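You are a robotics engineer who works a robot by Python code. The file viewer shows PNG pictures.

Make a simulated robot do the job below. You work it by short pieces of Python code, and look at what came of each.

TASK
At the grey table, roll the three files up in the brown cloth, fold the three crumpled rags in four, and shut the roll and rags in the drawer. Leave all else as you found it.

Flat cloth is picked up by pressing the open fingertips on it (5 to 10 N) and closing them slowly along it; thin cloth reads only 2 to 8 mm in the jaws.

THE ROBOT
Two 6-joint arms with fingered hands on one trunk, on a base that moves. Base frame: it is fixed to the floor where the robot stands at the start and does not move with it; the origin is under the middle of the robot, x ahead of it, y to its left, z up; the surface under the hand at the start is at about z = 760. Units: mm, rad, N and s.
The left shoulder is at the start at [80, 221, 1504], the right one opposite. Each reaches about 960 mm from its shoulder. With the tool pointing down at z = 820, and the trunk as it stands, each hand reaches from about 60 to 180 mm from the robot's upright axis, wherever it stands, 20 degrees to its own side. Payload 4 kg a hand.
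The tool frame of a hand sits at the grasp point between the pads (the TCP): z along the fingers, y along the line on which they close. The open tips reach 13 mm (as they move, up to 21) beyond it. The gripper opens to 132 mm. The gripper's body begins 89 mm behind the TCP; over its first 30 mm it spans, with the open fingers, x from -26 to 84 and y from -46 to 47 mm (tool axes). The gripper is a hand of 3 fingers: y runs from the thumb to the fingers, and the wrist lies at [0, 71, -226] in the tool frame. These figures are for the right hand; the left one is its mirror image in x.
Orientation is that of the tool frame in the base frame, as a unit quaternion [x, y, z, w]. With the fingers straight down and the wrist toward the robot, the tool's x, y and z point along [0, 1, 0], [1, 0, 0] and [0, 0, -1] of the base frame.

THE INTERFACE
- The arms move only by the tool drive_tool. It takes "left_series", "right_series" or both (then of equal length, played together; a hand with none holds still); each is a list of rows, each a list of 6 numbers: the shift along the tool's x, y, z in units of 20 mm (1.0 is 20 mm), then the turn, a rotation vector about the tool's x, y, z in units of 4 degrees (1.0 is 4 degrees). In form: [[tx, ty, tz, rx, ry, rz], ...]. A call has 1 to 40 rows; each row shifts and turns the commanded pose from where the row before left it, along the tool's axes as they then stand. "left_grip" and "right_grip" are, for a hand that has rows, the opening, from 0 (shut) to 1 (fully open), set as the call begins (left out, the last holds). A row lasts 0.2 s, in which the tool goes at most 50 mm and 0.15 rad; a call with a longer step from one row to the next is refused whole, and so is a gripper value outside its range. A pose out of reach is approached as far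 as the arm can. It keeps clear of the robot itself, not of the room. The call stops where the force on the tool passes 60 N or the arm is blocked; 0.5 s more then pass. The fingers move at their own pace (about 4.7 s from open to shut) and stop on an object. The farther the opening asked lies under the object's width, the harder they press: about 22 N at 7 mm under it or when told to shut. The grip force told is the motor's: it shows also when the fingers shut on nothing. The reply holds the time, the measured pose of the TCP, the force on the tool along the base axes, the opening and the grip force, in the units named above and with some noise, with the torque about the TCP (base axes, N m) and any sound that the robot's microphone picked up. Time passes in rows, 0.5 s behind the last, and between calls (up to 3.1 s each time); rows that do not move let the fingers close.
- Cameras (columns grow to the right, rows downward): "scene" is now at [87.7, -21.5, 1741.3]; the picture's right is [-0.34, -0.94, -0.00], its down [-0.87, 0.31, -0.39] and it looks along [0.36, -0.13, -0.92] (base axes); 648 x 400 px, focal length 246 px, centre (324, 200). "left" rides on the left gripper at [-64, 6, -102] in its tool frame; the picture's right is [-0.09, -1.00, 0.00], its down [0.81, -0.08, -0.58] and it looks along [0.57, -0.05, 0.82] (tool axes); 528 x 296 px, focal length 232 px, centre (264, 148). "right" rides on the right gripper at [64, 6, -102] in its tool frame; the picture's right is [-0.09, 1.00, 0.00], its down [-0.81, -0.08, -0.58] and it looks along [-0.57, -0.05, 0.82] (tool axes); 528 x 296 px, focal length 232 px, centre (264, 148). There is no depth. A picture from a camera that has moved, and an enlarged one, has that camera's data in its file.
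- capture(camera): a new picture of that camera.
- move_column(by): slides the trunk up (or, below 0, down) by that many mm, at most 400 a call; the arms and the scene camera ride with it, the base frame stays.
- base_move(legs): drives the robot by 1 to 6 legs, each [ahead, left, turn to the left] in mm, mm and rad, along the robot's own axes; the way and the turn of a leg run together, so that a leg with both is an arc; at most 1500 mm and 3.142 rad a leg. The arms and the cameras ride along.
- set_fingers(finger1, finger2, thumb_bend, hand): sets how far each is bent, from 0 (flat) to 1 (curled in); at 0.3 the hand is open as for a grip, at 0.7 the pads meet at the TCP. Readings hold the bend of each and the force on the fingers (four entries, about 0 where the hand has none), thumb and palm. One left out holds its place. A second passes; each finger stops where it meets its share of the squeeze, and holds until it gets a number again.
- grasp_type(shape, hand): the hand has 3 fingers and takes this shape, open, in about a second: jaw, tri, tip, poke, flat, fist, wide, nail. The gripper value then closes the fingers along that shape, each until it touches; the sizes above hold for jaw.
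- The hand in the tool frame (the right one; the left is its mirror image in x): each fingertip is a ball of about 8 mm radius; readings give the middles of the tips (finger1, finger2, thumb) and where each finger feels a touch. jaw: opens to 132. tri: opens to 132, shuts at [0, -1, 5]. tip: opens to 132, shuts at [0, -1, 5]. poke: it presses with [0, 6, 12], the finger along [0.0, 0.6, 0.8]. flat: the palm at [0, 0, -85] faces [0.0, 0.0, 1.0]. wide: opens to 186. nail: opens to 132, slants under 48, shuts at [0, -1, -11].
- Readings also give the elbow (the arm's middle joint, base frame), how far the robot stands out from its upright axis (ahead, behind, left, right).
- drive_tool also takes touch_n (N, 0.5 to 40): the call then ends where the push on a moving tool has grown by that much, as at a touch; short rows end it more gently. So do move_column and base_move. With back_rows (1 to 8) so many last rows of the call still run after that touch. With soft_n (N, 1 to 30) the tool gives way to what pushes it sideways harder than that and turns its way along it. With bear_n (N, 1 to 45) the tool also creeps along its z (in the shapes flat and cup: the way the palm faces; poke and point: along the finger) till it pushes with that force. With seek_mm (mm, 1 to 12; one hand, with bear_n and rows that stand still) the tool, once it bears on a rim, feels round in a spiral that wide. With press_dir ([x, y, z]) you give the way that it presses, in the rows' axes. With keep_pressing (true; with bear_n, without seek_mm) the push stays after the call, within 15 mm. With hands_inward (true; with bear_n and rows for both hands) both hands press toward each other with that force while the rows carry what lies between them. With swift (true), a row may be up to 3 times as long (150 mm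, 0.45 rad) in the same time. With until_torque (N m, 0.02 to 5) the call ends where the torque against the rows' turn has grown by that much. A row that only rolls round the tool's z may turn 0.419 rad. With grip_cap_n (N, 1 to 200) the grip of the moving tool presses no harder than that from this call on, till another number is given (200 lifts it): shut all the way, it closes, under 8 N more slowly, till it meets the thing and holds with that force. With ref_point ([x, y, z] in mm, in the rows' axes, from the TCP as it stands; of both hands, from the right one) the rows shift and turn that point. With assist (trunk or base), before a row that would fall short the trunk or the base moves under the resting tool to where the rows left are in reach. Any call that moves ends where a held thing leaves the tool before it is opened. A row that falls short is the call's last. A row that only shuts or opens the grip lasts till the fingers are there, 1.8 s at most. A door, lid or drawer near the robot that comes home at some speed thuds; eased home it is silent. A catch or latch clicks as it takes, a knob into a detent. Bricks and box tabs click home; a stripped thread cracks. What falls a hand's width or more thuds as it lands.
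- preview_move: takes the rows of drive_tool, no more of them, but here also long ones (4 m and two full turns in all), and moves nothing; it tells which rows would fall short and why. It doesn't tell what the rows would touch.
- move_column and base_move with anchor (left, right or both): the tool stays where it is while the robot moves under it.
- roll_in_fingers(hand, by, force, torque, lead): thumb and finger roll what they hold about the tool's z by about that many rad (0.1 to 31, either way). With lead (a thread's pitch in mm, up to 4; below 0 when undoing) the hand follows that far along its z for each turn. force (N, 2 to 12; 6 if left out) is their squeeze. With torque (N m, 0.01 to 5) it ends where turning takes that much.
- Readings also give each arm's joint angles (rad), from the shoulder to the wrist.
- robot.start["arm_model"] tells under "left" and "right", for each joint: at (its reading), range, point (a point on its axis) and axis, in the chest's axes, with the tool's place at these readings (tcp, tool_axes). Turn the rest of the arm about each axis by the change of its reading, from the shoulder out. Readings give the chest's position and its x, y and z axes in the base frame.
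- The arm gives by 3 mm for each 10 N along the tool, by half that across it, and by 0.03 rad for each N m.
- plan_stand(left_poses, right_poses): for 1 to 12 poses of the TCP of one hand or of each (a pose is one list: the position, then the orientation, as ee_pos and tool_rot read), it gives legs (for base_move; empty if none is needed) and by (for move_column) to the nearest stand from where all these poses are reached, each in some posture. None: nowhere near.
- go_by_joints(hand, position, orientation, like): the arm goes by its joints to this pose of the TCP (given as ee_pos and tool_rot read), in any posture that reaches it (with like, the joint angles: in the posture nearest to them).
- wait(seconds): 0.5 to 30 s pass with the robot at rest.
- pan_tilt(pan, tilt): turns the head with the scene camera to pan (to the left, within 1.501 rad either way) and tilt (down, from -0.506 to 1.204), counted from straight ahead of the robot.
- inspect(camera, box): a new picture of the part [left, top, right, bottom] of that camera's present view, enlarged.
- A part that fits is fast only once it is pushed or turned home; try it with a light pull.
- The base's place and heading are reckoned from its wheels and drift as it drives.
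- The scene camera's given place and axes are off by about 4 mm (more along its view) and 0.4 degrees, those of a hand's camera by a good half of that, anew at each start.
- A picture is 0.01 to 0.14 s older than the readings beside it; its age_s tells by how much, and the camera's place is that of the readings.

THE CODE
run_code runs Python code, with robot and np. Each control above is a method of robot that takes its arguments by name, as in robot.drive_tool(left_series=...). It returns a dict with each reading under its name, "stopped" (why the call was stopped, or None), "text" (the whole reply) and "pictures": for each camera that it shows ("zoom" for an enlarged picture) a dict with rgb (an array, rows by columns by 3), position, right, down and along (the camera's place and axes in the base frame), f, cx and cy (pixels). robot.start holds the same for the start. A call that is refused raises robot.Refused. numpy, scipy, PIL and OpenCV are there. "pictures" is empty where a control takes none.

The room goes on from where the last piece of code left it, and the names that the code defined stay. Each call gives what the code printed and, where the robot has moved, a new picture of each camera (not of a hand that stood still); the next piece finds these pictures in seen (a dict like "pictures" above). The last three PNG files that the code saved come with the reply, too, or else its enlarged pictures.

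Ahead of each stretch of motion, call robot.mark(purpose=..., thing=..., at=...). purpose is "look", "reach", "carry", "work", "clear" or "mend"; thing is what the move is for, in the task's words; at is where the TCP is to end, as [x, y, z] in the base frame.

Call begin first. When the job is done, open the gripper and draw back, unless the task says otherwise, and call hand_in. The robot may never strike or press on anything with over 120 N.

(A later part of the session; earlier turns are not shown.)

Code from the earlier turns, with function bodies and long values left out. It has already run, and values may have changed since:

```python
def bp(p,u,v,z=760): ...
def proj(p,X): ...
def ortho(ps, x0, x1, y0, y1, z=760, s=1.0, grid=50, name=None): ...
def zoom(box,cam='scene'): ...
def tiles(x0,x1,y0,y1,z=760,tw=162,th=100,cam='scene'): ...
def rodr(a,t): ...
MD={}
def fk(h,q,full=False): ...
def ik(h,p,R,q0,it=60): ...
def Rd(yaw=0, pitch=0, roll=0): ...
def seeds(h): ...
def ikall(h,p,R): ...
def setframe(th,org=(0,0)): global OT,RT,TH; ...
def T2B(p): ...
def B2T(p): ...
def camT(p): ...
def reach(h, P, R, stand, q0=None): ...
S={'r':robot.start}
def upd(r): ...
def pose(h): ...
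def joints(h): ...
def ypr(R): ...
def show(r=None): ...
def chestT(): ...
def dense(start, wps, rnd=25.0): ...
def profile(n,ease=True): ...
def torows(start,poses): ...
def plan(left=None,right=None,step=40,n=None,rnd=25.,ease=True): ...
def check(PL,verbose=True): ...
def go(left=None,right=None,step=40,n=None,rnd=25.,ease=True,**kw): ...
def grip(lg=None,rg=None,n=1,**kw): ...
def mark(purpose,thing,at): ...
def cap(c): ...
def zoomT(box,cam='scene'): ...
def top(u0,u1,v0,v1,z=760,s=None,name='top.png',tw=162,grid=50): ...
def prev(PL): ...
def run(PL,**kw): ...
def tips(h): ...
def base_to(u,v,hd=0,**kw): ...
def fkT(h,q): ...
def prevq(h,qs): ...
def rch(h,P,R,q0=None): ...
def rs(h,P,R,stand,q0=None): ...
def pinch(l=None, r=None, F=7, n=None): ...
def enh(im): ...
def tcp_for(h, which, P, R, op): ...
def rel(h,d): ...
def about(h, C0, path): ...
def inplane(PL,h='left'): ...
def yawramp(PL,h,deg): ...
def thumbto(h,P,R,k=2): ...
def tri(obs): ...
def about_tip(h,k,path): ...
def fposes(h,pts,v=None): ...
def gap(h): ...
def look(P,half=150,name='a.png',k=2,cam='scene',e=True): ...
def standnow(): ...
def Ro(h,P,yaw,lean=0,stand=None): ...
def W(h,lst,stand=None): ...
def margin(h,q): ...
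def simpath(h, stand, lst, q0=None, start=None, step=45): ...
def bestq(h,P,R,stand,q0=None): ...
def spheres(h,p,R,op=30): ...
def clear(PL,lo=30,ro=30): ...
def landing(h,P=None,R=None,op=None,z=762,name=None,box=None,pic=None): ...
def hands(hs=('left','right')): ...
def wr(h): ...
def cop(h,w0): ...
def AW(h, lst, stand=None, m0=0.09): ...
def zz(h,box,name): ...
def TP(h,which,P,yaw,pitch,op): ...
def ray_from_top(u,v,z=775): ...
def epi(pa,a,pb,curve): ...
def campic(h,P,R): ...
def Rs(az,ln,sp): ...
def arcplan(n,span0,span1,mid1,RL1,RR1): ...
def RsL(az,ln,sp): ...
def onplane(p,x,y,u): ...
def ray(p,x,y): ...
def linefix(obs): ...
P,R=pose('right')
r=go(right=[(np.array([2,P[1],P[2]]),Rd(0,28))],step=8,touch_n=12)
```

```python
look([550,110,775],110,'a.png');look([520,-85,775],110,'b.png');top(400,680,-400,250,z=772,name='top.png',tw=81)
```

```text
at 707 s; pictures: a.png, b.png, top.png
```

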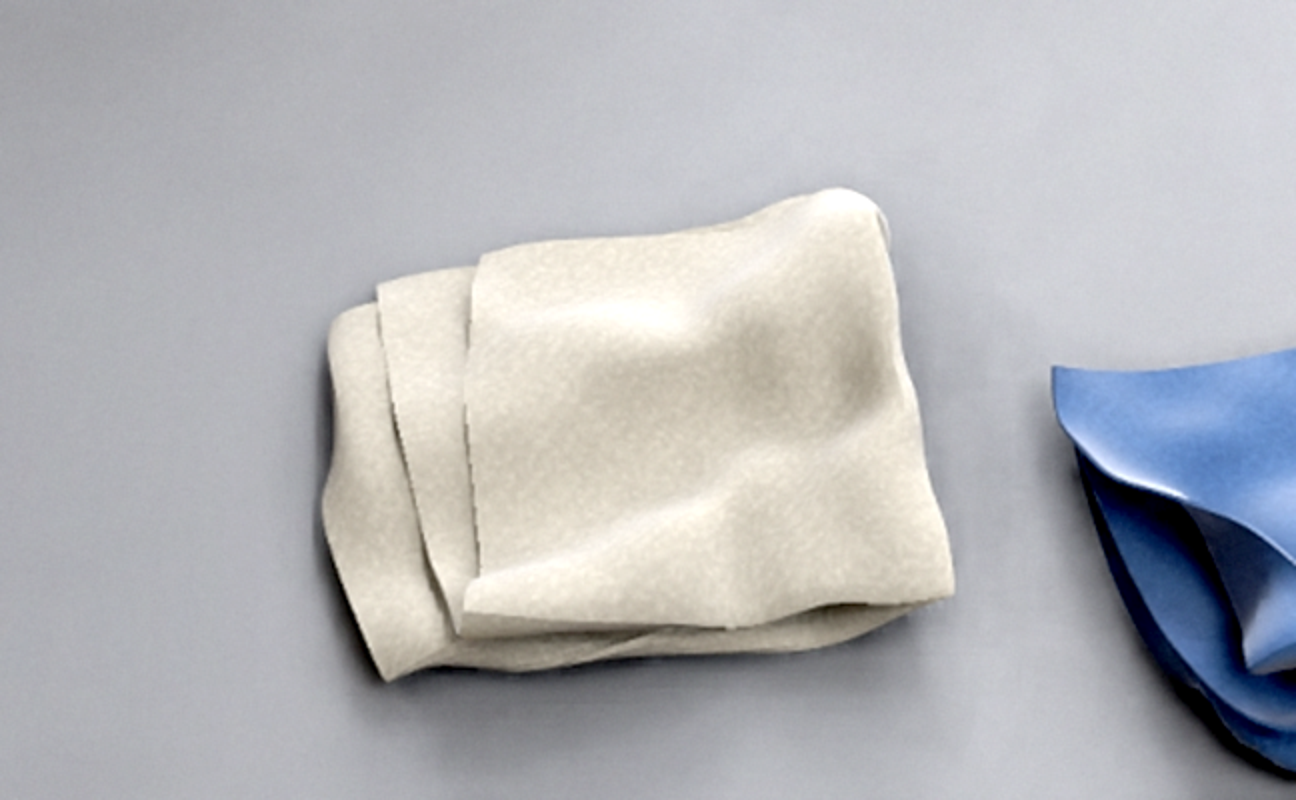

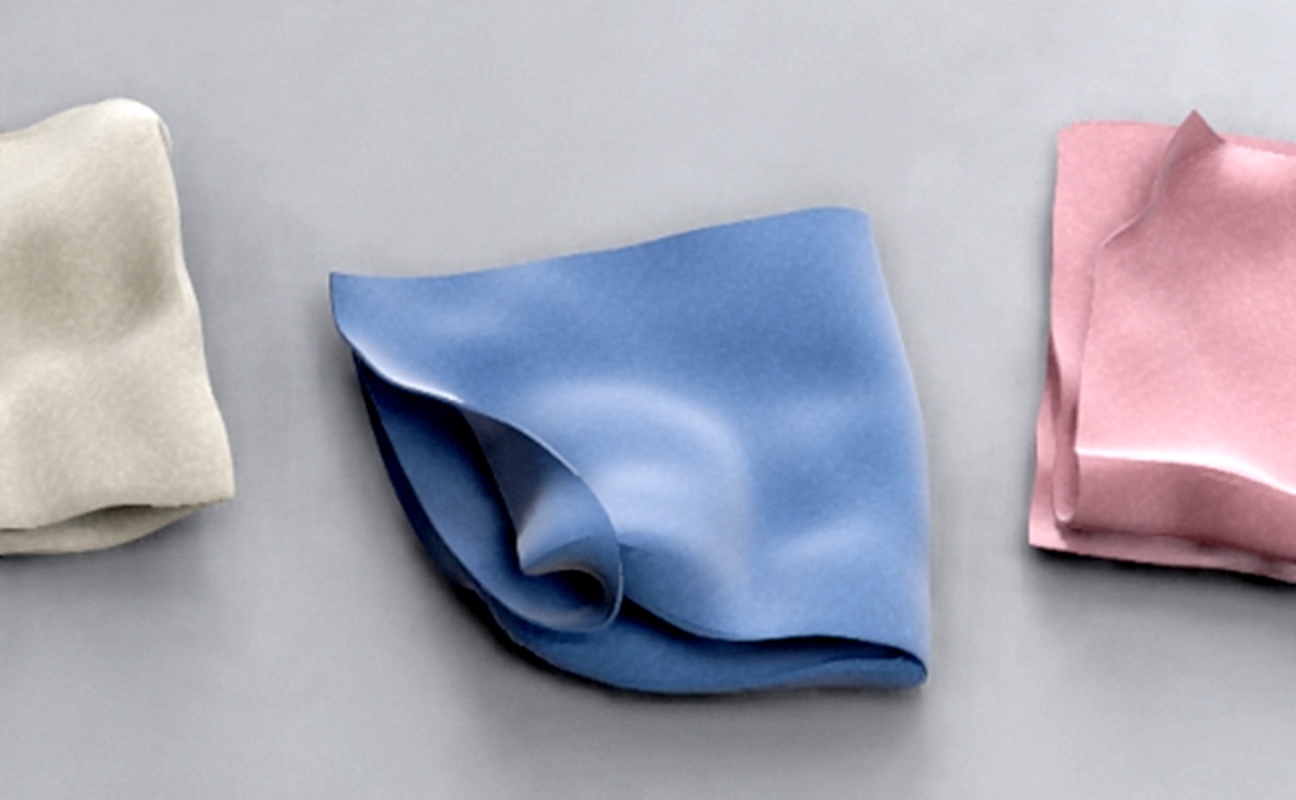

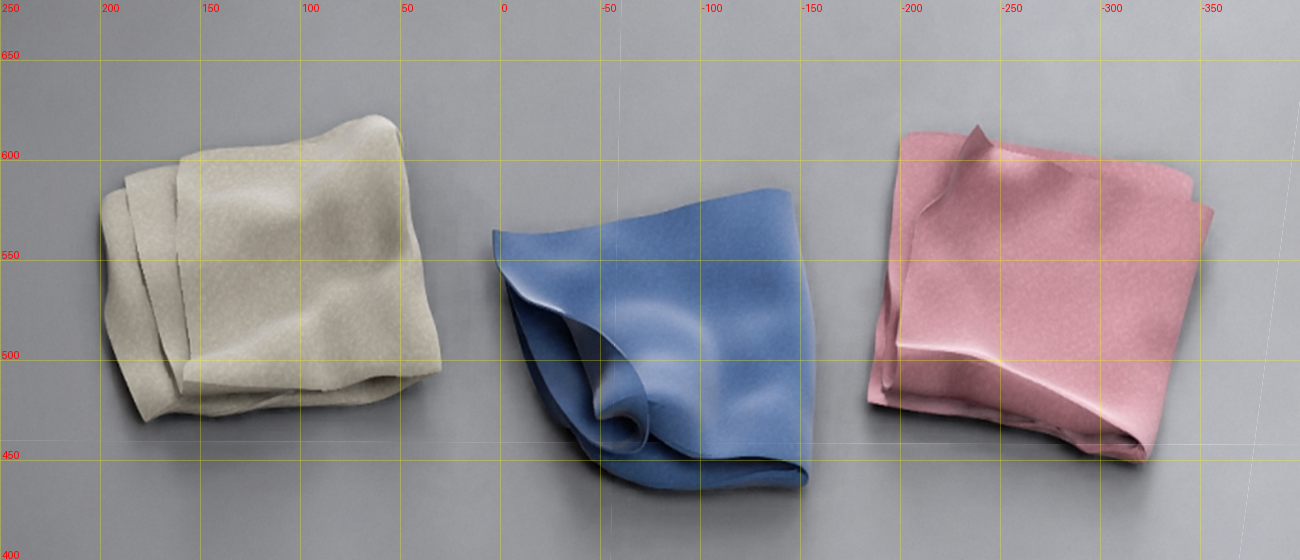

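```python
print(standnow(),joints('right'),joints('left'))
QN={'right':np.array([-0.17,-0.15,1.27,0,-1.12,0.17]),'left':np.array([0.17,-0.15,1.27,0,-1.12,-0.17])}
need={'right':[((500,-262,800),Rd(-8,5)),((500,-262,780),Rd(-8,5)),((365,-320,772),Rd(0,55)),((240,-320,785),Rd(0,55)),((260,-320,645),Rd(0,32)),
               ((480,-110,780),Rd(0,5)),((365,-190,772),Rd(0,55)),((240,-190,785),Rd(0,55)),((260,-190,645),Rd(0,32))],
      'left':[((520,105,780),Rd(0,5)),((365,-30,772),Rd(0,55)),((240,-30,785),Rd(0,55)),((260,-30,645),Rd(0,32))]}
res=[]
for U in (-120,-80,-40,0):
  for V in (-10,-60,-110):
    for Z in (1400,1440,1480,1520):
        ms=[]
        for h in need:
            for P,R in need[h]:
                q,ok=reach(h,P,R,(U,V,Z),QN[h]);ms.append(margin(h,q) if ok else -1)
        res.append((round(min(ms),2),U,V,Z,np.round(ms,2)))
res.sort(key=lambda x:-x[0])
for x in res[:10]:print(x)
print([x for x in res if x[1:4]==(-120,-10,1440)])
```

```text
(np.float64(-123.73553175590324), np.float64(-9.052640946567774), np.float64(1441.2999999999997)) [-1.536 -0.684  1.63   0.25  -0.97   1.393] [ 0.122 -0.302  1.96   0.12  -1.901  0.133]
(np.float64(-0.1), 0, -110, 1520, array([ 0.19,  0.28,  0.19,  0.42,  0.2 ,  0.19,  0.82,  0.41,  0.67,
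        0.31,  0.05, -0.1 ,  0.21]))
(np.float64(-0.13), -80, -110, 1440, array([ 0.06,  0.14,  0.16,  0.22,  0.17,  0.13,  0.69,  0.48,  0.73,
        0.2 ,  0.11, -0.13,  0.17]))
(np.float64(-0.13), -40, -110, 1480, array([ 0.11,  0.2 ,  0.17,  0.3 ,  0.18,  0.21,  0.78,  0.61,  0.84,
        0.24,  0.07, -0.13,  0.17]))
(np.float64(-0.16), 0, -110, 1480, array([ 0.04,  0.11,  0.19,  0.34,  0.2 ,  0.2 ,  0.73,  0.41,  0.87,
        0.12, -0.  , -0.16,  0.1 ]))
(np.float64(-0.21), 0, -10, 1520, array([ 0.16,  0.26, -0.02, -0.21,  0.13,  0.26,  0.4 ,  0.46,  0.44,
        0.18,  0.25,  0.14,  0.4 ]))
(np.float64(-0.24), -40, -10, 1480, array([ 0.09,  0.18,  0.  , -0.24,  0.1 ,  0.17,  0.34,  0.45,  0.36,
        0.15,  0.25,  0.1 ,  0.37]))
(np.float64(-0.27), 0, -10, 1480, array([ 0.01,  0.09, -0.08, -0.27,  0.03,  0.1 ,  0.4 ,  0.39,  0.44,
        0.16,  0.19,  0.08,  0.32]))
(np.float64(-0.28), -80, -60, 1440, array([ 0.04,  0.12,  0.01, -0.28,  0.07,  0.17,  0.51,  0.44,  0.54,
        0.15,  0.19, -0.02,  0.25]))
(np.float64(-0.31), 0, -60, 1520, array([ 0.17,  0.26, -0.07, -0.31,  0.07,  0.31,  0.69,  0.47,  0.73,
        0.28,  0.14,  0.02,  0.31]))
(np.float64(-0.32), -40, -60, 1480, array([ 0.09,  0.18, -0.04, -0.32,  0.06,  0.23,  0.58,  0.53,  0.63,
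        0.26,  0.15, -0.02,  0.26]))
[(-1, -120, -10, 1440, array([ 0.04, -1.  ,  0.14, -0.15,  0.2 , -1.  ,  0.27,  0.4 ,  0.28,
       -1.  ,  0.35,  0.14,  0.43]))]
at 707 s; pictures: none, as the robot has not moved
```

```python
def score(need,Us,Vs,Zs,k=6):
    res=[]
    for U in Us:
      for V in Vs:
        for Z in Zs:
            ms=[]
            for h in need:
                for P,R in need[h]:
                    q,ok=reach(h,P,R,(U,V,Z),QN[h]);ms.append(margin(h,q) if ok else -1)
            res.append((float(round(min(ms),2)),U,V,Z,np.round(ms,2).tolist()))
    res.sort(key=lambda x:-x[0])
    for x in res[:k]:print(x)
nR=[((500,-262,810),Rd(-8,8)),((500,-262,778),Rd(-8,2)),((365,-320,772),Rd(0,52)),((245,-320,780),Rd(0,48)),((260,-320,645),Rd(0,32)),
               ((480,-110,778),Rd(0,2)),((365,-190,772),Rd(0,52)),((245,-190,780),Rd(0,48)),((260,-190,645),Rd(0,32))]
nL=[((520,105,778),Rd(0,2)),((365,-30,772),Rd(0,52)),((245,-30,780),Rd(0,48)),((260,-30,645),Rd(0,32))]
score({'right':nR},(-80,-40,0,30),(-80,-110,-140),(1460,1500,1540,1570))
print()
score({'right':nR,'left':nL},(-80,-40,0,30),(-80,-95,-110),(1460,1500,1540,1570))
for P,R in nL: print(reach('left',P,R,(-20,-100,1520),QN['left']))
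```

```text
(0.1, 0, -110, 1500, [0.1, 0.19, 0.19, 0.34, 0.2, 0.24, 0.79, 0.6, 0.8])
(0.08, 30, -140, 1500, [0.08, 0.14, 0.44, 0.41, 0.54, 0.29, 0.8, 0.38, 0.78])
(0.07, 30, -110, 1500, [0.07, 0.12, 0.2, 0.36, 0.23, 0.23, 0.75, 0.4, 0.83])
(0.02, -40, -110, 1460, [0.02, 0.11, 0.17, 0.24, 0.18, 0.24, 0.69, 0.51, 0.84])
(-0.11, -40, -80, 1460, [0.01, 0.1, 0.01, -0.11, 0.01, 0.17, 0.64, 0.48, 0.72])
(-0.3, 0, -80, 1500, [0.09, 0.17, -0.01, -0.3, 0.01, 0.25, 0.75, 0.57, 0.84])

(-0.1, 0, -95, 1500, [0.09, 0.18, 0.09, 0.01, 0.08, 0.28, 0.77, 0.6, 0.82, 0.22, 0.05, -0.1, 0.18])
(-0.11, -40, -80, 1460, [0.01, 0.1, 0.01, -0.11, 0.01, 0.17, 0.64, 0.48, 0.72, 0.17, 0.11, -0.07, 0.18])
(-0.11, -40, -95, 1460, [0.01, 0.1, 0.09, 0.06, 0.09, 0.2, 0.67, 0.49, 0.78, 0.16, 0.08, -0.11, 0.15])
(-0.13, 0, -110, 1500, [0.1, 0.19, 0.19, 0.34, 0.2, 0.24, 0.79, 0.6, 0.8, 0.22, 0.03, -0.13, 0.15])
(-0.14, -40, -110, 1460, [0.02, 0.11, 0.17, 0.24, 0.18, 0.24, 0.69, 0.51, 0.84, 0.16, 0.06, -0.14, 0.13])
(-0.14, 30, -110, 1500, [0.07, 0.12, 0.2, 0.36, 0.23, 0.23, 0.75, 0.4, 0.83, 0.13, -0.02, -0.14, 0.11])
(array([-0.03210857,  0.75338855,  0.08162521,  0.01868669, -1.49724649,
        0.02457205]), False)
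(array([-0.72786649, -0.27105402,  1.39393578, -0.16746692, -0.97386721,
        0.81171237]), True)
(array([-1.17035485, -0.44525669,  1.5693585 , -0.14501972, -1.07543856,
        1.23619226]), True)
(array([-0.82602035, -0.12060349,  0.90103282,  0.1335553 , -0.88170125,
        0.73587059]), True)
at 707 s; pictures: none, as the robot has not moved
```

```python
def margin(h,q):
    m=MD[h]['rng']
    a=np.minimum(q-m[:,0],m[:,1]-q);a[2]-=0.25
    b=max(q[1]+0.38,0.12-q[0])
    return min(a.min(),b)
QN['left']=QN['right'].copy()
print(MD['left']['ax'][0],MD['right']['ax'][0])
score({'right':nR,'left':nL},(-40,-20,0,20),(-100,-110,-125,-140),(1470,1485,1500,1515,1530),8)
```

```text
[-0.0016      0.001       0.99999822] [ 0.0016     -0.001      -0.99999822]
(0.14, 20, -125, 1515, [0.14, 0.22, 0.31, 0.42, 0.37, 0.19, 0.81, 0.45, 0.7, 0.23, 0.76, 0.49, 0.75])
(0.13, 20, -110, 1515, [0.13, 0.21, 0.2, 0.4, 0.22, 0.28, 0.79, 0.47, 0.73, 0.23, 0.79, 0.47, 0.72])
(0.12, 20, -100, 1515, [0.12, 0.2, 0.12, 0.12, 0.12, 0.31, 0.77, 0.48, 0.74, 0.23, 0.81, 0.46, 0.71])
(0.12, 20, -100, 1530, [0.18, 0.28, 0.12, 0.12, 0.12, 0.12, 0.79, 0.48, 0.63, 0.23, 0.83, 0.46, 0.6])
(0.11, 0, -125, 1500, [0.11, 0.2, 0.28, 0.43, 0.33, 0.14, 0.81, 0.58, 0.78, 0.22, 0.78, 0.61, 0.82])
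(0.1, 0, -110, 1500, [0.1, 0.19, 0.19, 0.34, 0.2, 0.24, 0.79, 0.6, 0.8, 0.22, 0.79, 0.6, 0.8])
(0.09, 0, -100, 1500, [0.09, 0.18, 0.12, 0.12, 0.12, 0.29, 0.78, 0.62, 0.81, 0.22, 0.81, 0.58, 0.79])
(0.09, 20, -125, 1500, [0.09, 0.15, 0.31, 0.39, 0.36, 0.28, 0.79, 0.45, 0.8, 0.16, 0.74, 0.49, 0.84])
at 707 s; pictures: none, as the robot has not moved
```

```python
P,R=pose('right')
way=[(P+[-3,0,40],Rd(0,29)),(P+[10,0,125],Rd(0,30)),(np.array([150,-170,835.]),Rd(0,26)),(np.array([340,-150,815.]),Rd(-8,22))]
PL=plan(right=way,step=45);print(len(PL['right']),prev(PL),clear(PL).min())
mark('clear','drawer',way[-1][0])
grip(rg=23,n=3)
r=run(PL,rg=23)
```

```text
12 [] 207
t 708.9 stopped: None | base [-128.   -9.] 0.1 chest z 1441.3
  left [261.2 232.3 830.7] ypr [16.  25.2 -5.5] open 30.7 gripF 0.0 F [-0.3 -2.1 -3. ] ff [0.0, 0.1, 0.1, 0.0, 0.0, 0.0] q [ 0.12 -0.3   1.96  0.12 -1.9   0.13]
  right [   1.5 -181.9  664.5] ypr [-0.2 28.   0.1] open 23.1 gripF 0.1 F [-0.7 -0.2 -0.4] ff [0.0, 0.0, 0.0, 0.0, 0.0, 0.0] q [-1.55 -0.69  1.64  0.26 -0.97  1.4 ]
   right joints allow a turn about the tool's z of: [0.349, -1.047]
t 712.2 stopped: None | base [-128.   -9.] 0.1 chest z 1441.3
  left [261.7 232.8 830.4] ypr [16.  25.2 -5.5] open 30.7 gripF 0.1 F [-0.4 -1.6 -2.1] ff [0.0, 0.1, 0.0, 0.0, 0.1, 0.1] q [ 0.12 -0.3   1.96  0.12 -1.9   0.13]
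  right [ 340.5 -150.2  814.4] ypr [-8.  21.7  0.2] open 23.1 gripF 0.0 F [-1.1  0.  -0.4] ff [0.0, 0.1, 0.0, 0.0, 0.0, 0.0] q [-0.22 -0.02  1.66  0.12 -1.93  0.38]
   right joints allow a turn about the tool's z of: [2.443, -3.316]
at 712 s; pictures: scene, right
```

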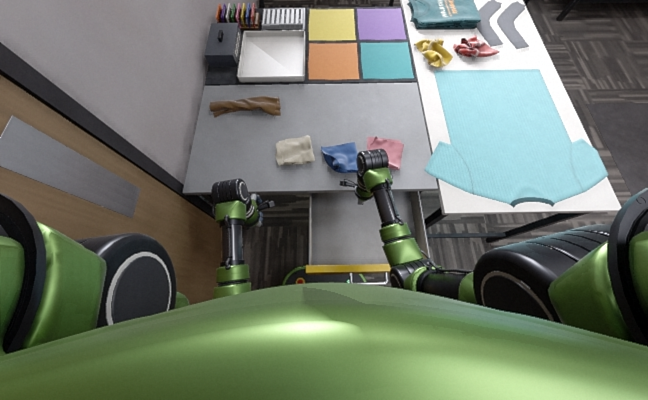

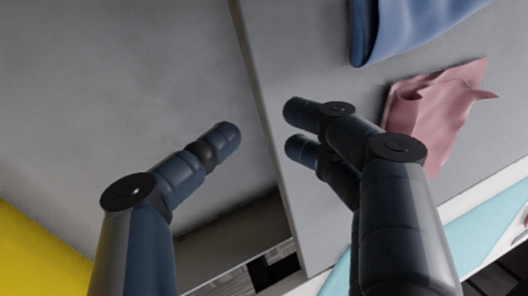

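```python
mark('reach','pink rag',[455,-251,868])
upd(robot.move_column(by=55))
base_to(-10,-110,0)
print(standnow())
hands()
top(380,680,-400,250,z=772,name='top.png',tw=81)
```

```text
t 715.6 stopped: None | base [  -0. -102.] 0.2 chest z 1495.9
  left [381.4 136.2 885.2] ypr [16.2 25.2 -5.6] open 30.7 gripF 0.0 F [-0.3 -2.1 -2.5] ff [0.0, 0.0, 0.0, 0.0, 0.0, 0.1] q [ 0.12 -0.3   1.96  0.12 -1.9   0.13]
  right [ 462.  -246.1  870.3] ypr [-7.8 21.9  0.3] open 23.1 gripF 0.1 F [-0.3 -0.1 -0.1] ff [0.0, 0.0, 0.0, 0.1, 0.0, 0.0] q [-0.22 -0.02  1.66  0.12 -1.93  0.38]
(np.float64(-2.762966597858357), np.float64(-104.85999180798439), np.float64(1495.8999999999999))
gaps 47.8 40.7
at 716 s; pictures: scene, right, left, left.png, right.png, top.png
```

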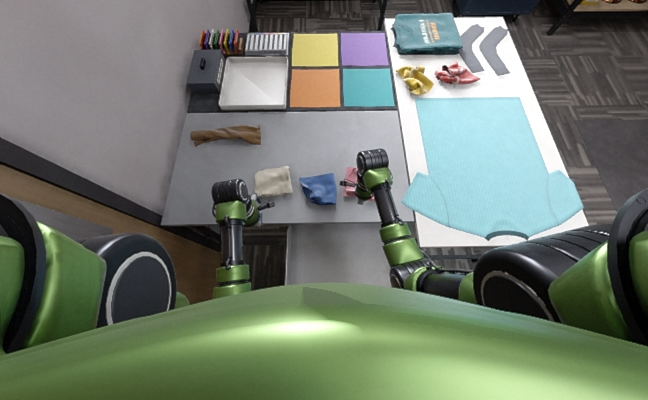

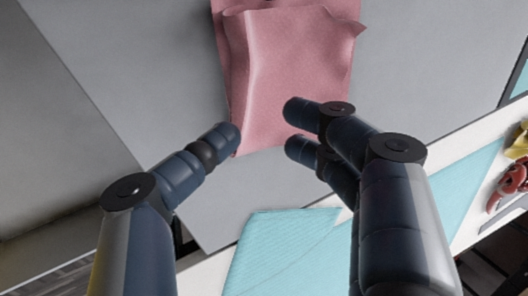

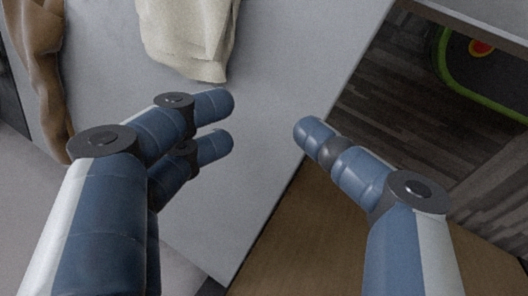

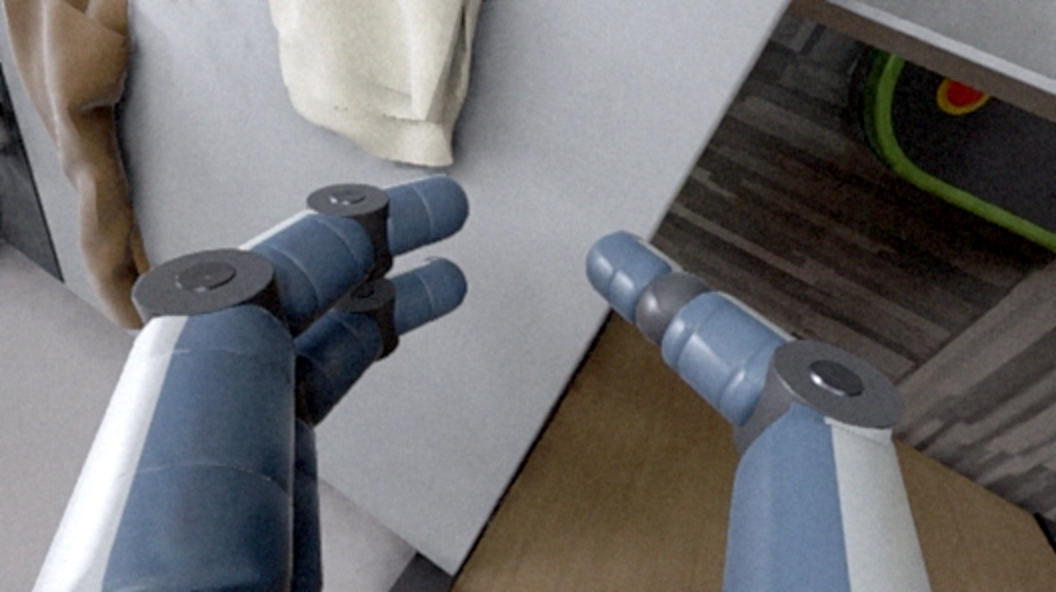

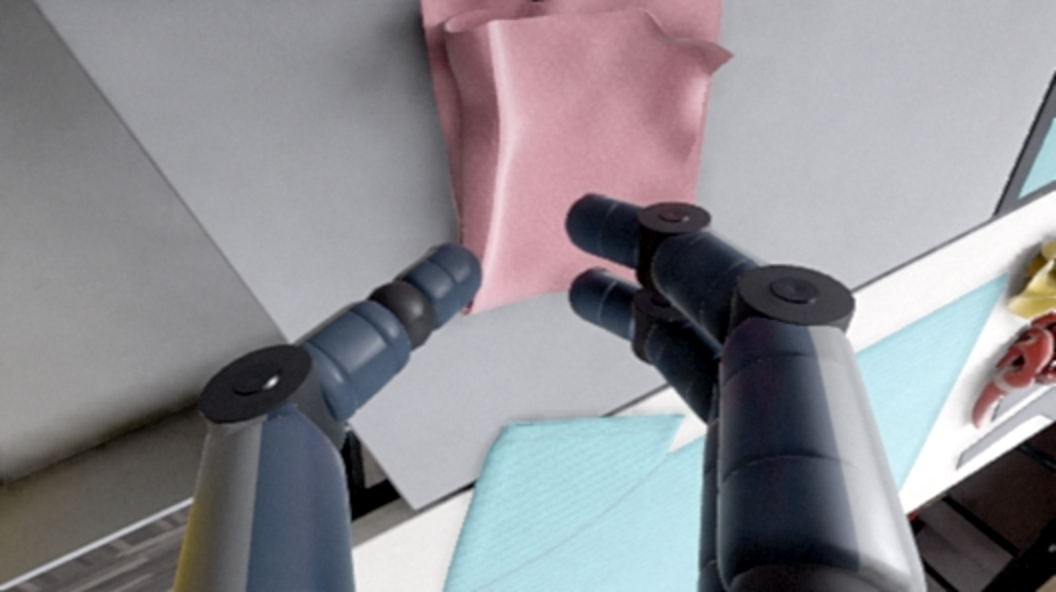

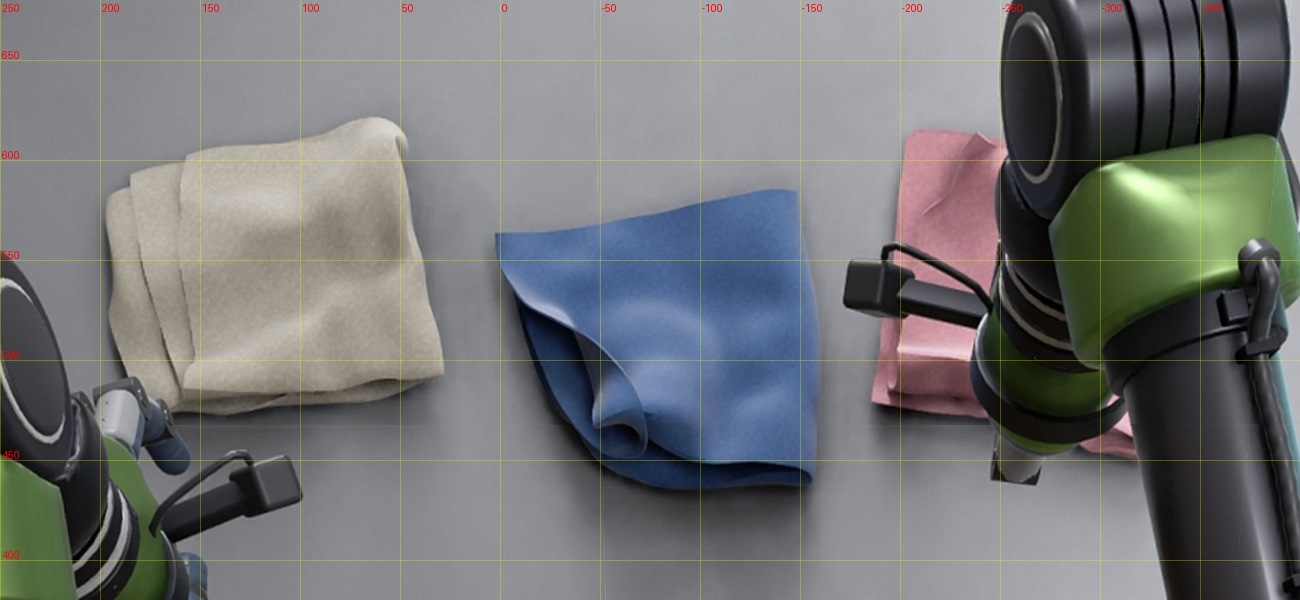

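```python
p=S['right_pic']
for x,y in((35,0),(280,330),(415,508)): print(bp(p,x/2,y/2,761))
for x,y in((422,5),(440,130),(458,220),(468,313),(700,130),(560,292)): print('rag',bp(p,x/2,y/2,767))
mark('reach','pink rag',[505,-262,780])
r=upd(robot.set_fingers(finger1=0.66,finger2=0.66,thumb_bend=0.25,hand='right'));show()
print(r['right_fingertips'],r['right_bend'])
```

```text
[ 364.0515756  -162.14801321  761.        ]
[ 364.37777344 -297.55853455  761.        ]
[ 366.31487723 -468.70618947  761.        ]
rag [ 474.50899857 -190.32325668  767.        ]
rag [ 466.14580049 -234.03981682  767.        ]
rag [ 460.67849622 -275.23106863  767.        ]
rag [ 449.14714326 -327.57344024  767.        ]
rag [ 596.86056992 -277.48976038  767.        ]
rag [ 501.9527519  -339.62882577  767.        ]
t 717.0 stopped: None | base [  -0. -102.] 0.2 chest z 1495.8
  left [382.2 135.8 885. ] ypr [16.2 25.2 -5.5] open 30.7 gripF 0.1 F [-0.2 -2.1 -3. ] ff [0.0, 0.0, 0.0, 0.1, 0.0, 0.0] q [ 0.12 -0.3   1.96  0.12 -1.9   0.13]
  right [ 462.9 -246.5  869.9] ypr [-7.8 21.8  0.3] open 75.4 gripF 0.0 F [-1.4  0.1 -0.2] ff [0.0, 0.0, 0.0, 0.1, 0.1, 0.1] q [-0.22 -0.02  1.66  0.12 -1.93  0.38]
[[12.1, 15.3, 4.8], [-13.1, 14.3, 5.1], [-0.2, -74.6, 3.4]] [0.66, 0.66, 0.31]
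at 717 s; pictures: scene, right
```

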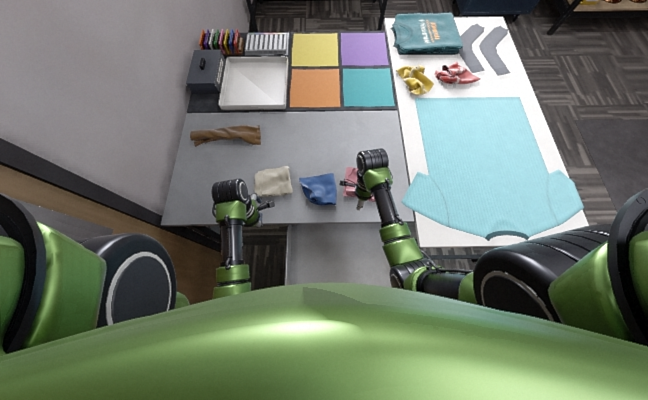

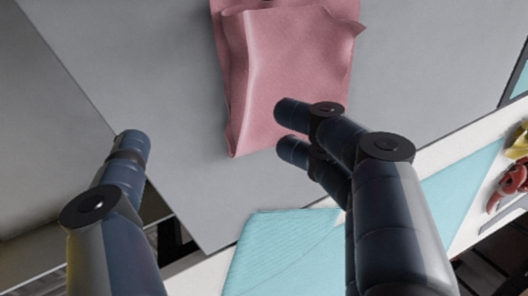

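```python
FO=np.array([0,15,5.])
def ft(P,R,off=FO): return (np.array(P,float)-R@off,R)
R=Rd(-8,-1)
r=go(right=[ft([509,-262,805],Rd(-8,6)),ft([510,-262,790],R)],step=25)
print(r['right_fingertips'],r['right_bend'])
r=go(right=[ft([510,-262,766],R)],step=3,ease=False,touch_n=4)
print(tips('right').round(1))
hands(['right'])
```

```text
t 719.0 stopped: None | base [  -0. -102.] 0.2 chest z 1495.8
  left [382.2 135.8 885.1] ypr [16.2 25.2 -5.5] open 30.7 gripF 0.2 F [-0.  -1.6 -3. ] ff [0.1, 0.0, 0.0, 0.0, 0.0, 0.0] q [ 0.12 -0.3   1.96  0.12 -1.9   0.13]
  right [ 494.7 -260.2  795.5] ypr [-8.  -1.1 -0. ] open 80.6 gripF 0.1 F [-0.8  0.2 -0.6] ff [0.0, 0.0, 0.1, 0.0, 0.0, 0.0] q [-0.11  0.39  0.86  0.18 -1.95  0.26]
   right joints allow a turn about the tool's z of: [2.618, -3.316]
[[12.1, 15.3, 4.8], [-13.1, 14.3, 5.1], [0.3, -80.5, 1.5]] [0.66, 0.66, 0.23]
t 721.4 stopped: stopped in row 9 (right hand): the force on the tool changed by as much as was asked; the commanded pose now lies on the row's line, as far along as the tool got | base [  -0. -102.] 0.2 chest z 1495.8
  left [382.6 135.8 884.9] ypr [16.2 25.2 -5.5] open 30.7 gripF 0.1 F [-0.7 -1.9 -2.1] ff [0.0, 0.0, 0.1, 0.0, 0.0, 0.0] q [ 0.12 -0.3   1.96  0.12 -1.9   0.13]
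  right [ 496.2 -259.9  777. ] ypr [-7.9 -1.   0. ] open 79.6 gripF 0.1 F [ 0.7 -0.7  2.2] ff [0.0, 0.0, 0.1, 0.1, 0.1, 0.1] q [-0.11  0.44  0.73  0.17 -1.86  0.24]
   right joints allow a turn about the tool's z of: [2.793, -3.316] | stopped in row 9 (right hand): the force on the tool changed by as much as was asked; the commanded pose now lies on the row's line, as far along as the tool got
[[ 512.1 -250.   772. ]
 [ 508.5 -274.9  771.7]
 [ 416.5 -248.6  776.9]]
gaps 47.8 94.9
at 721 s; pictures: scene, right, right.png
```

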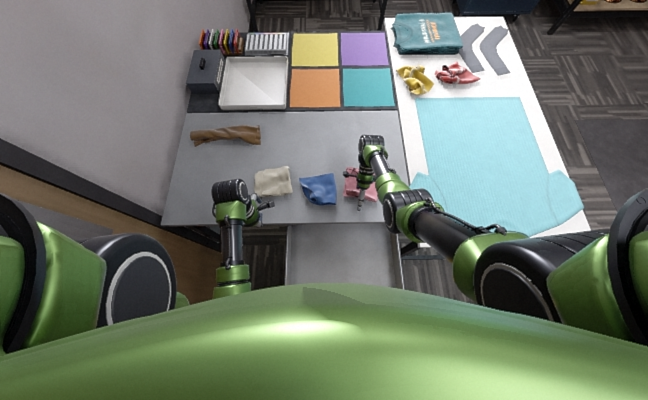

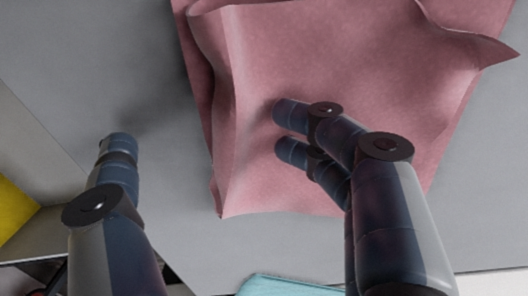

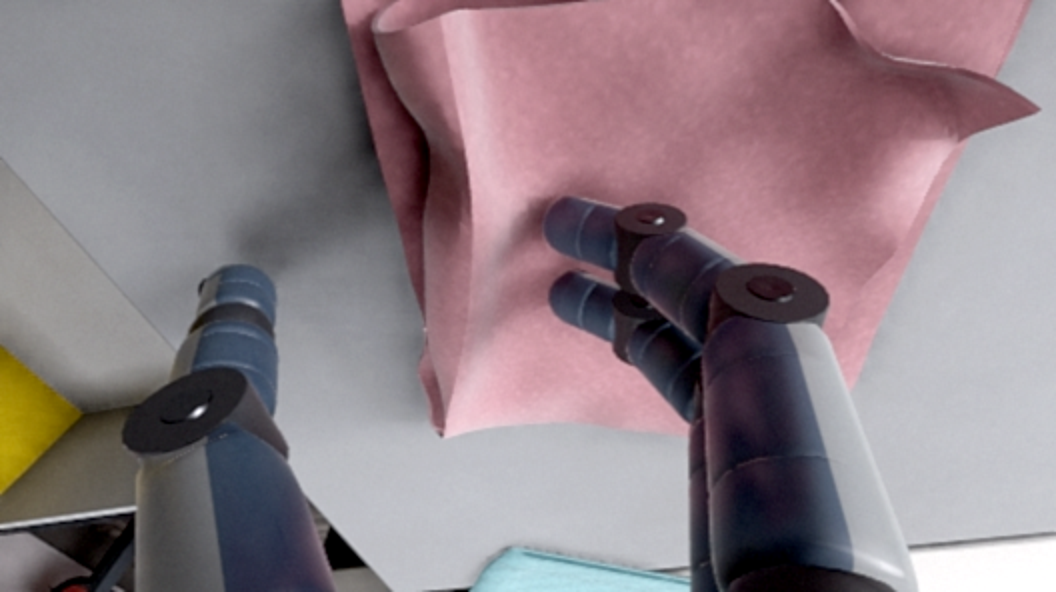

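```python
z=771.4
way=[ft([480,-280,z],Rd(-6,-1)),ft([446,-298,z],Rd(-4,0)),ft([410,-311,z],Rd(-1,24)),ft([376,-316,z],Rd(0,48))]
PL=plan(right=way,step=14);print(len(PL['right']),prev(PL))
for P,R in PL['right']: print((P+R@FO).round(1),(P+R@[0,-80.5,1.5]).round(0))
mark('carry','pink rag',way[-1][0])
r=run(PL)
print(tips('right').round(1))
hands(['right'])
z=look([420,-300,765],160,'a.png')
```

```text
27 []
[ 506.2 -264.8  771.7] [ 412. -252.  777.]
[ 496.6 -270.3  771.6] [ 402. -259.  777.]
[ 484.5 -277.2  771.5] [ 390. -267.  776.]
[ 472.4 -283.9  771.4] [ 377. -275.  776.]
[ 461.  -290.   771.4] [ 366. -282.  775.]
[ 451.7 -294.8  771.4] [ 356. -288.  774.]
[ 444.6 -298.2  771.4] [ 349. -292.  771.]
[ 439.6 -300.4  771.4] [ 344. -295.  768.]
[ 436.1 -301.7  771.4] [ 341. -296.  764.]
[ 432.6 -303.   771.4] [ 338. -298.  760.]
[ 429.  -304.3  771.4] [ 335. -300.  756.]
[ 425.4 -305.6  771.4] [ 332. -302.  752.]
[ 421.8 -306.9  771.4] [ 329. -304.  748.]
[ 418.2 -308.1  771.4] [ 327. -305.  744.]
[ 414.5 -309.4  771.4] [ 324. -307.  740.]
[ 411.  -310.4  771.4] [ 322. -309.  737.]
[ 407.5 -311.2  771.4] [ 320. -310.  733.]
[ 404.1 -311.9  771.5] [ 318. -311.  729.]
[ 400.8 -312.4  771.5] [ 317. -311.  726.]
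[ 397.4 -312.9  771.5] [ 316. -312.  722.]
[ 394.  -313.4  771.5] [ 314. -313.  719.]
[ 390.6 -313.9  771.5] [ 313. -313.  716.]
[ 387.2 -314.4  771.5] [ 312. -314.  712.]
[ 383.7 -314.9  771.5] [ 311. -315.  709.]
[ 380.2 -315.4  771.5] [ 310. -315.  706.]
[ 377.4 -315.8  771.4] [ 310. -316.  704.]
[ 376.  -316.   771.4] [ 309. -316.  703.]
t 727.3 stopped: None | base [  -0. -102.] 0.2 chest z 1495.9
  left [381.8 135.8 885.2] ypr [16.2 25.2 -5.5] open 30.7 gripF 0.0 F [-0.7 -1.9 -2.3] ff [0.1, 0.0, 0.0, 0.1, 0.1, 0.1] q [ 0.12 -0.3   1.96  0.12 -1.9   0.13]
  right [ 361.  -315.7  763.5] ypr [-0.4 47.9  0.3] open 81.1 gripF 0.0 F [ 0.9 -0.6  2.1] ff [0.1, 0.1, 0.0, 0.0, 0.0, 0.0] q [-0.07 -0.46  1.61 -0.01 -1.    0.08]
   right joints allow a turn about the tool's z of: [0.698, -3.142]
[[ 375.2 -303.6  771.4]
 [ 374.2 -327.4  771.1]
 [ 308.1 -314.9  702.8]]
gaps 47.8 95.5
at 727 s; pictures: scene, right, right.png, a.png
```

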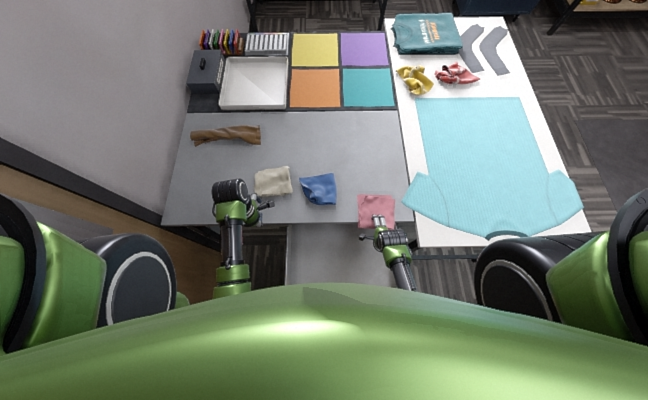

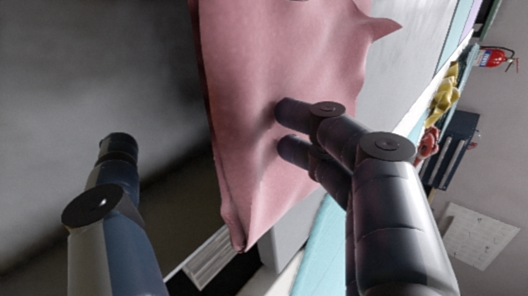

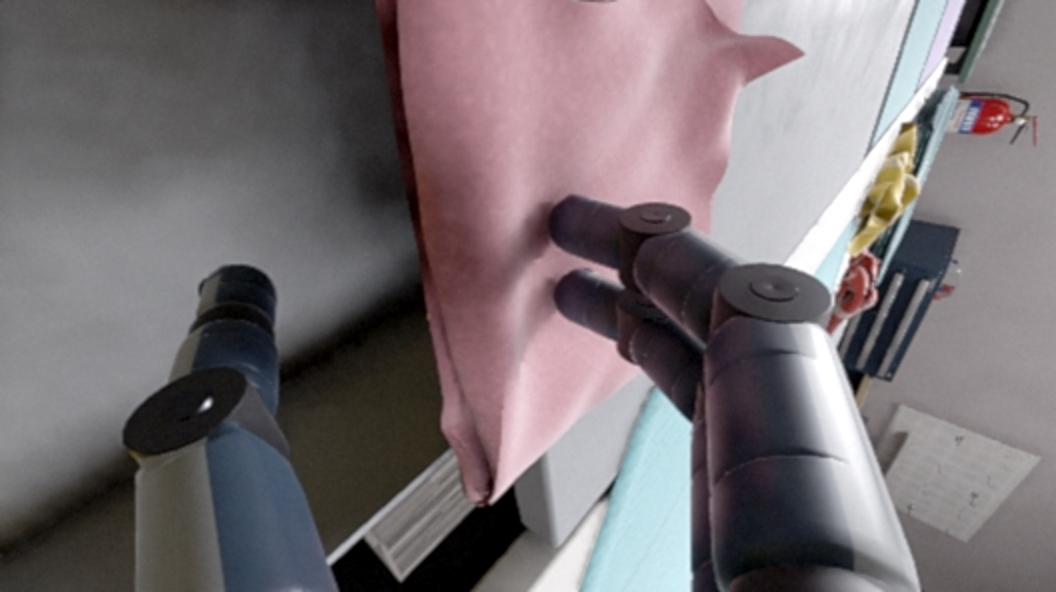

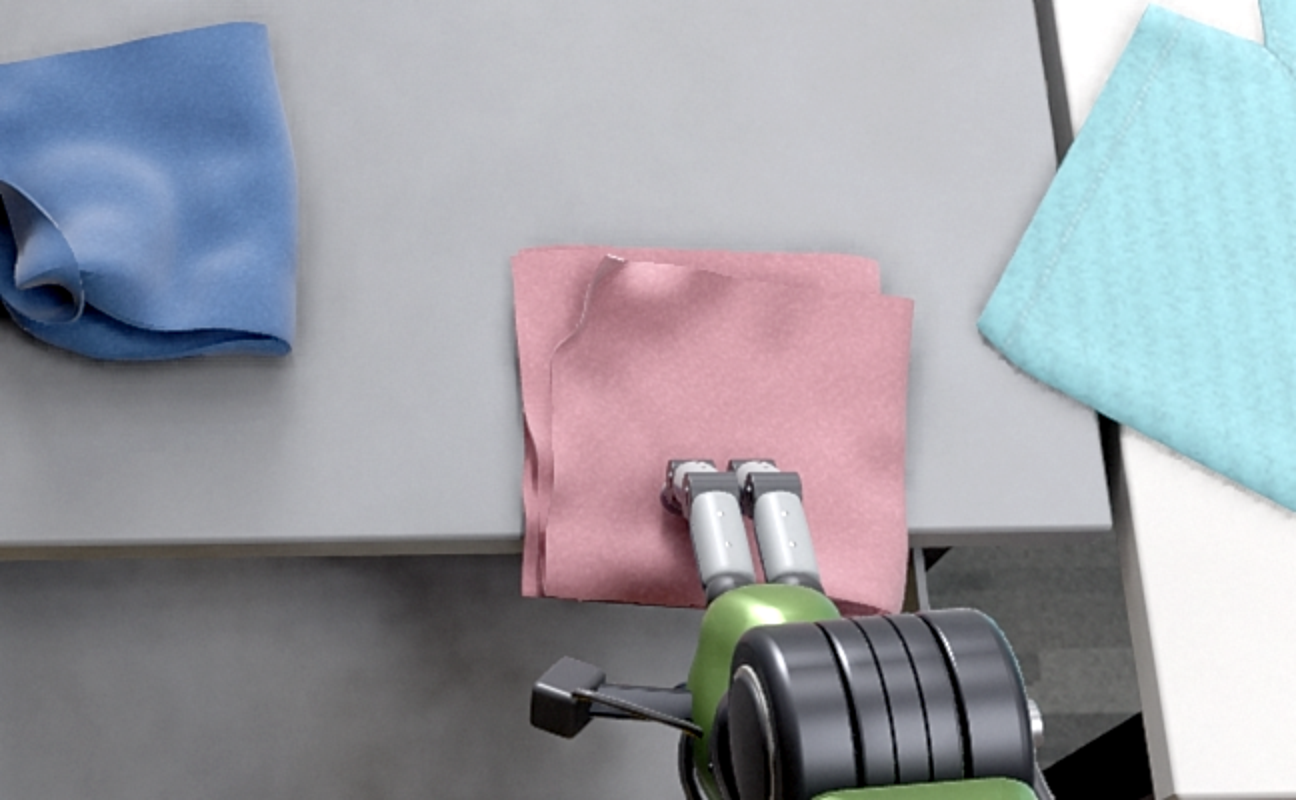

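```python
mark('reach','pink rag',[353,-316,763.5])
r=go(right=[ft([367,-316,771.4],Rd(0,50))],n=1)
r=upd(robot.set_fingers(thumb_bend=0.8,hand='right'));show();print(r['right_fingertips'],r['right_bend'])
if r['right_bend'][2]<0.68:
    r=upd(robot.wait(seconds=0.5));show();print(r['right_fingertips'],r['right_bend'])
hands(['right'])
```

```text
t 728.0 stopped: None | base [  -0. -102.] 0.2 chest z 1495.8
  left [381.7 135.7 885.3] ypr [16.2 25.2 -5.5] open 30.7 gripF 0.0 F [-1. -2. -2.] ff [0.1, 0.0, 0.0, 0.1, 0.1, 0.0] q [ 0.12 -0.3   1.96  0.12 -1.9   0.13]
  right [ 353.  -316.4  763.2] ypr [ 0.7 50.1 -0.6] open 81.1 gripF 0.1 F [ 0.5 -1.3  1.8] ff [0.1, 0.0, 0.0, 0.0, 0.0, 0.0] q [-0.07 -0.49  1.6  -0.02 -0.94  0.08]
   right joints allow a turn about the tool's z of: [0.524, -3.142]
t 729.4 stopped: None | base [  -0. -102.] 0.2 chest z 1495.9
  left [381.9 135.8 885.2] ypr [16.2 25.2 -5.5] open 30.7 gripF 0.0 F [-0.9 -1.8 -2.1] ff [0.1, 0.1, 0.0, 0.0, 0.0, 0.0] q [ 0.12 -0.3   1.96  0.12 -1.9   0.13]
  right [ 353.2 -316.6  763.3] ypr [ 0.7 50.1 -0.6] open 8.6 gripF 0.2 F [1.  0.1 3.1] ff [0.1, 0.0, 0.0, 0.0, 0.0, 0.1] q [-0.07 -0.49  1.61 -0.02 -0.94  0.08]
[[11.9, 15.6, 6.0], [-11.8, 16.7, 6.1], [-0.3, -4.0, 2.6]] [0.65, 0.65, 0.71]
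gaps 47.8 20.1
at 729 s; pictures: scene, right, right.png
```

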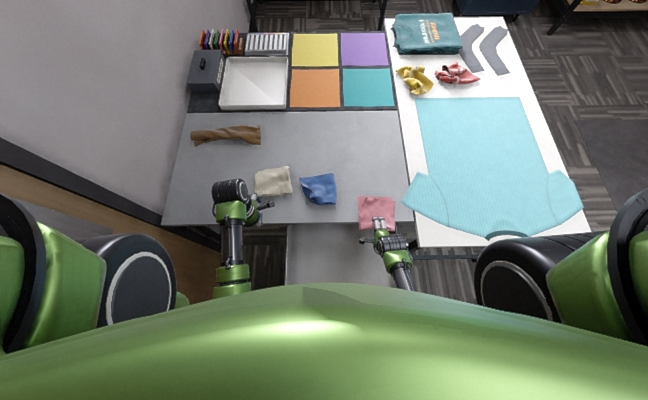

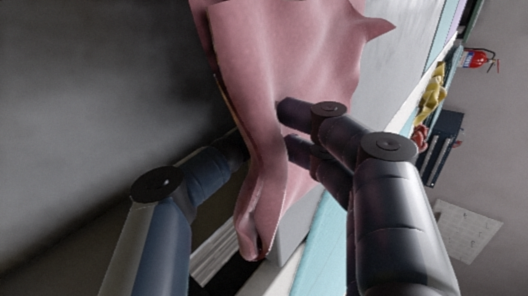

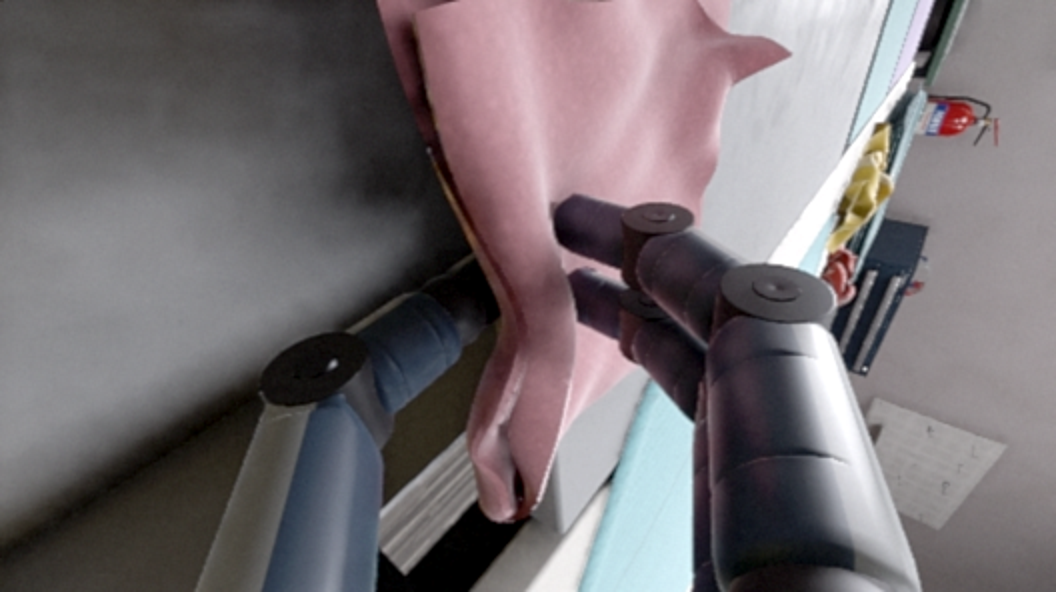

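```python
way=[(np.array([335,-317,775.]),Rd(0,52)),(np.array([300,-318,795.]),Rd(0,54)),(np.array([255,-318,795.]),Rd(0,54))]
PL=plan(right=way,step=14);print(len(PL['right']),prev(PL))
mark('carry','pink rag',way[-1][0])
r=run(PL,rg=0)
print(r['right_fingertips'])
hands(['right'])
z=look([300,-300,740],160,'a.png')
```

```text
10 []
t 732.2 stopped: None | base [  -0. -102.] 0.2 chest z 1495.8
  left [381.5 135.5 885.5] ypr [16.3 25.3 -5.5] open 30.7 gripF 0.0 F [-0.6 -1.6 -2.3] ff [0.0, 0.1, 0.1, 0.0, 0.0, 0.0] q [ 0.12 -0.3   1.96  0.12 -1.9   0.13]
  right [ 255.2 -318.1  794.2] ypr [-0.2 54.3  0.1] open 6.5 gripF 21.9 F [ 1.4 -0.8  0.3] ff [0.0, 0.0, 0.1, 0.0, 0.0, 0.0] q [-0.25 -0.76  1.77 -0.09 -0.76  0.31]
   right joints allow a turn about the tool's z of: [0.0, -1.92]
[[11.5, 13.9, 4.8], [-11.6, 15.5, 5.4], [-0.1, -0.8, 0.6]]
gaps 47.8 15.5
at 733 s; pictures: scene, right, right.png, a.png
```

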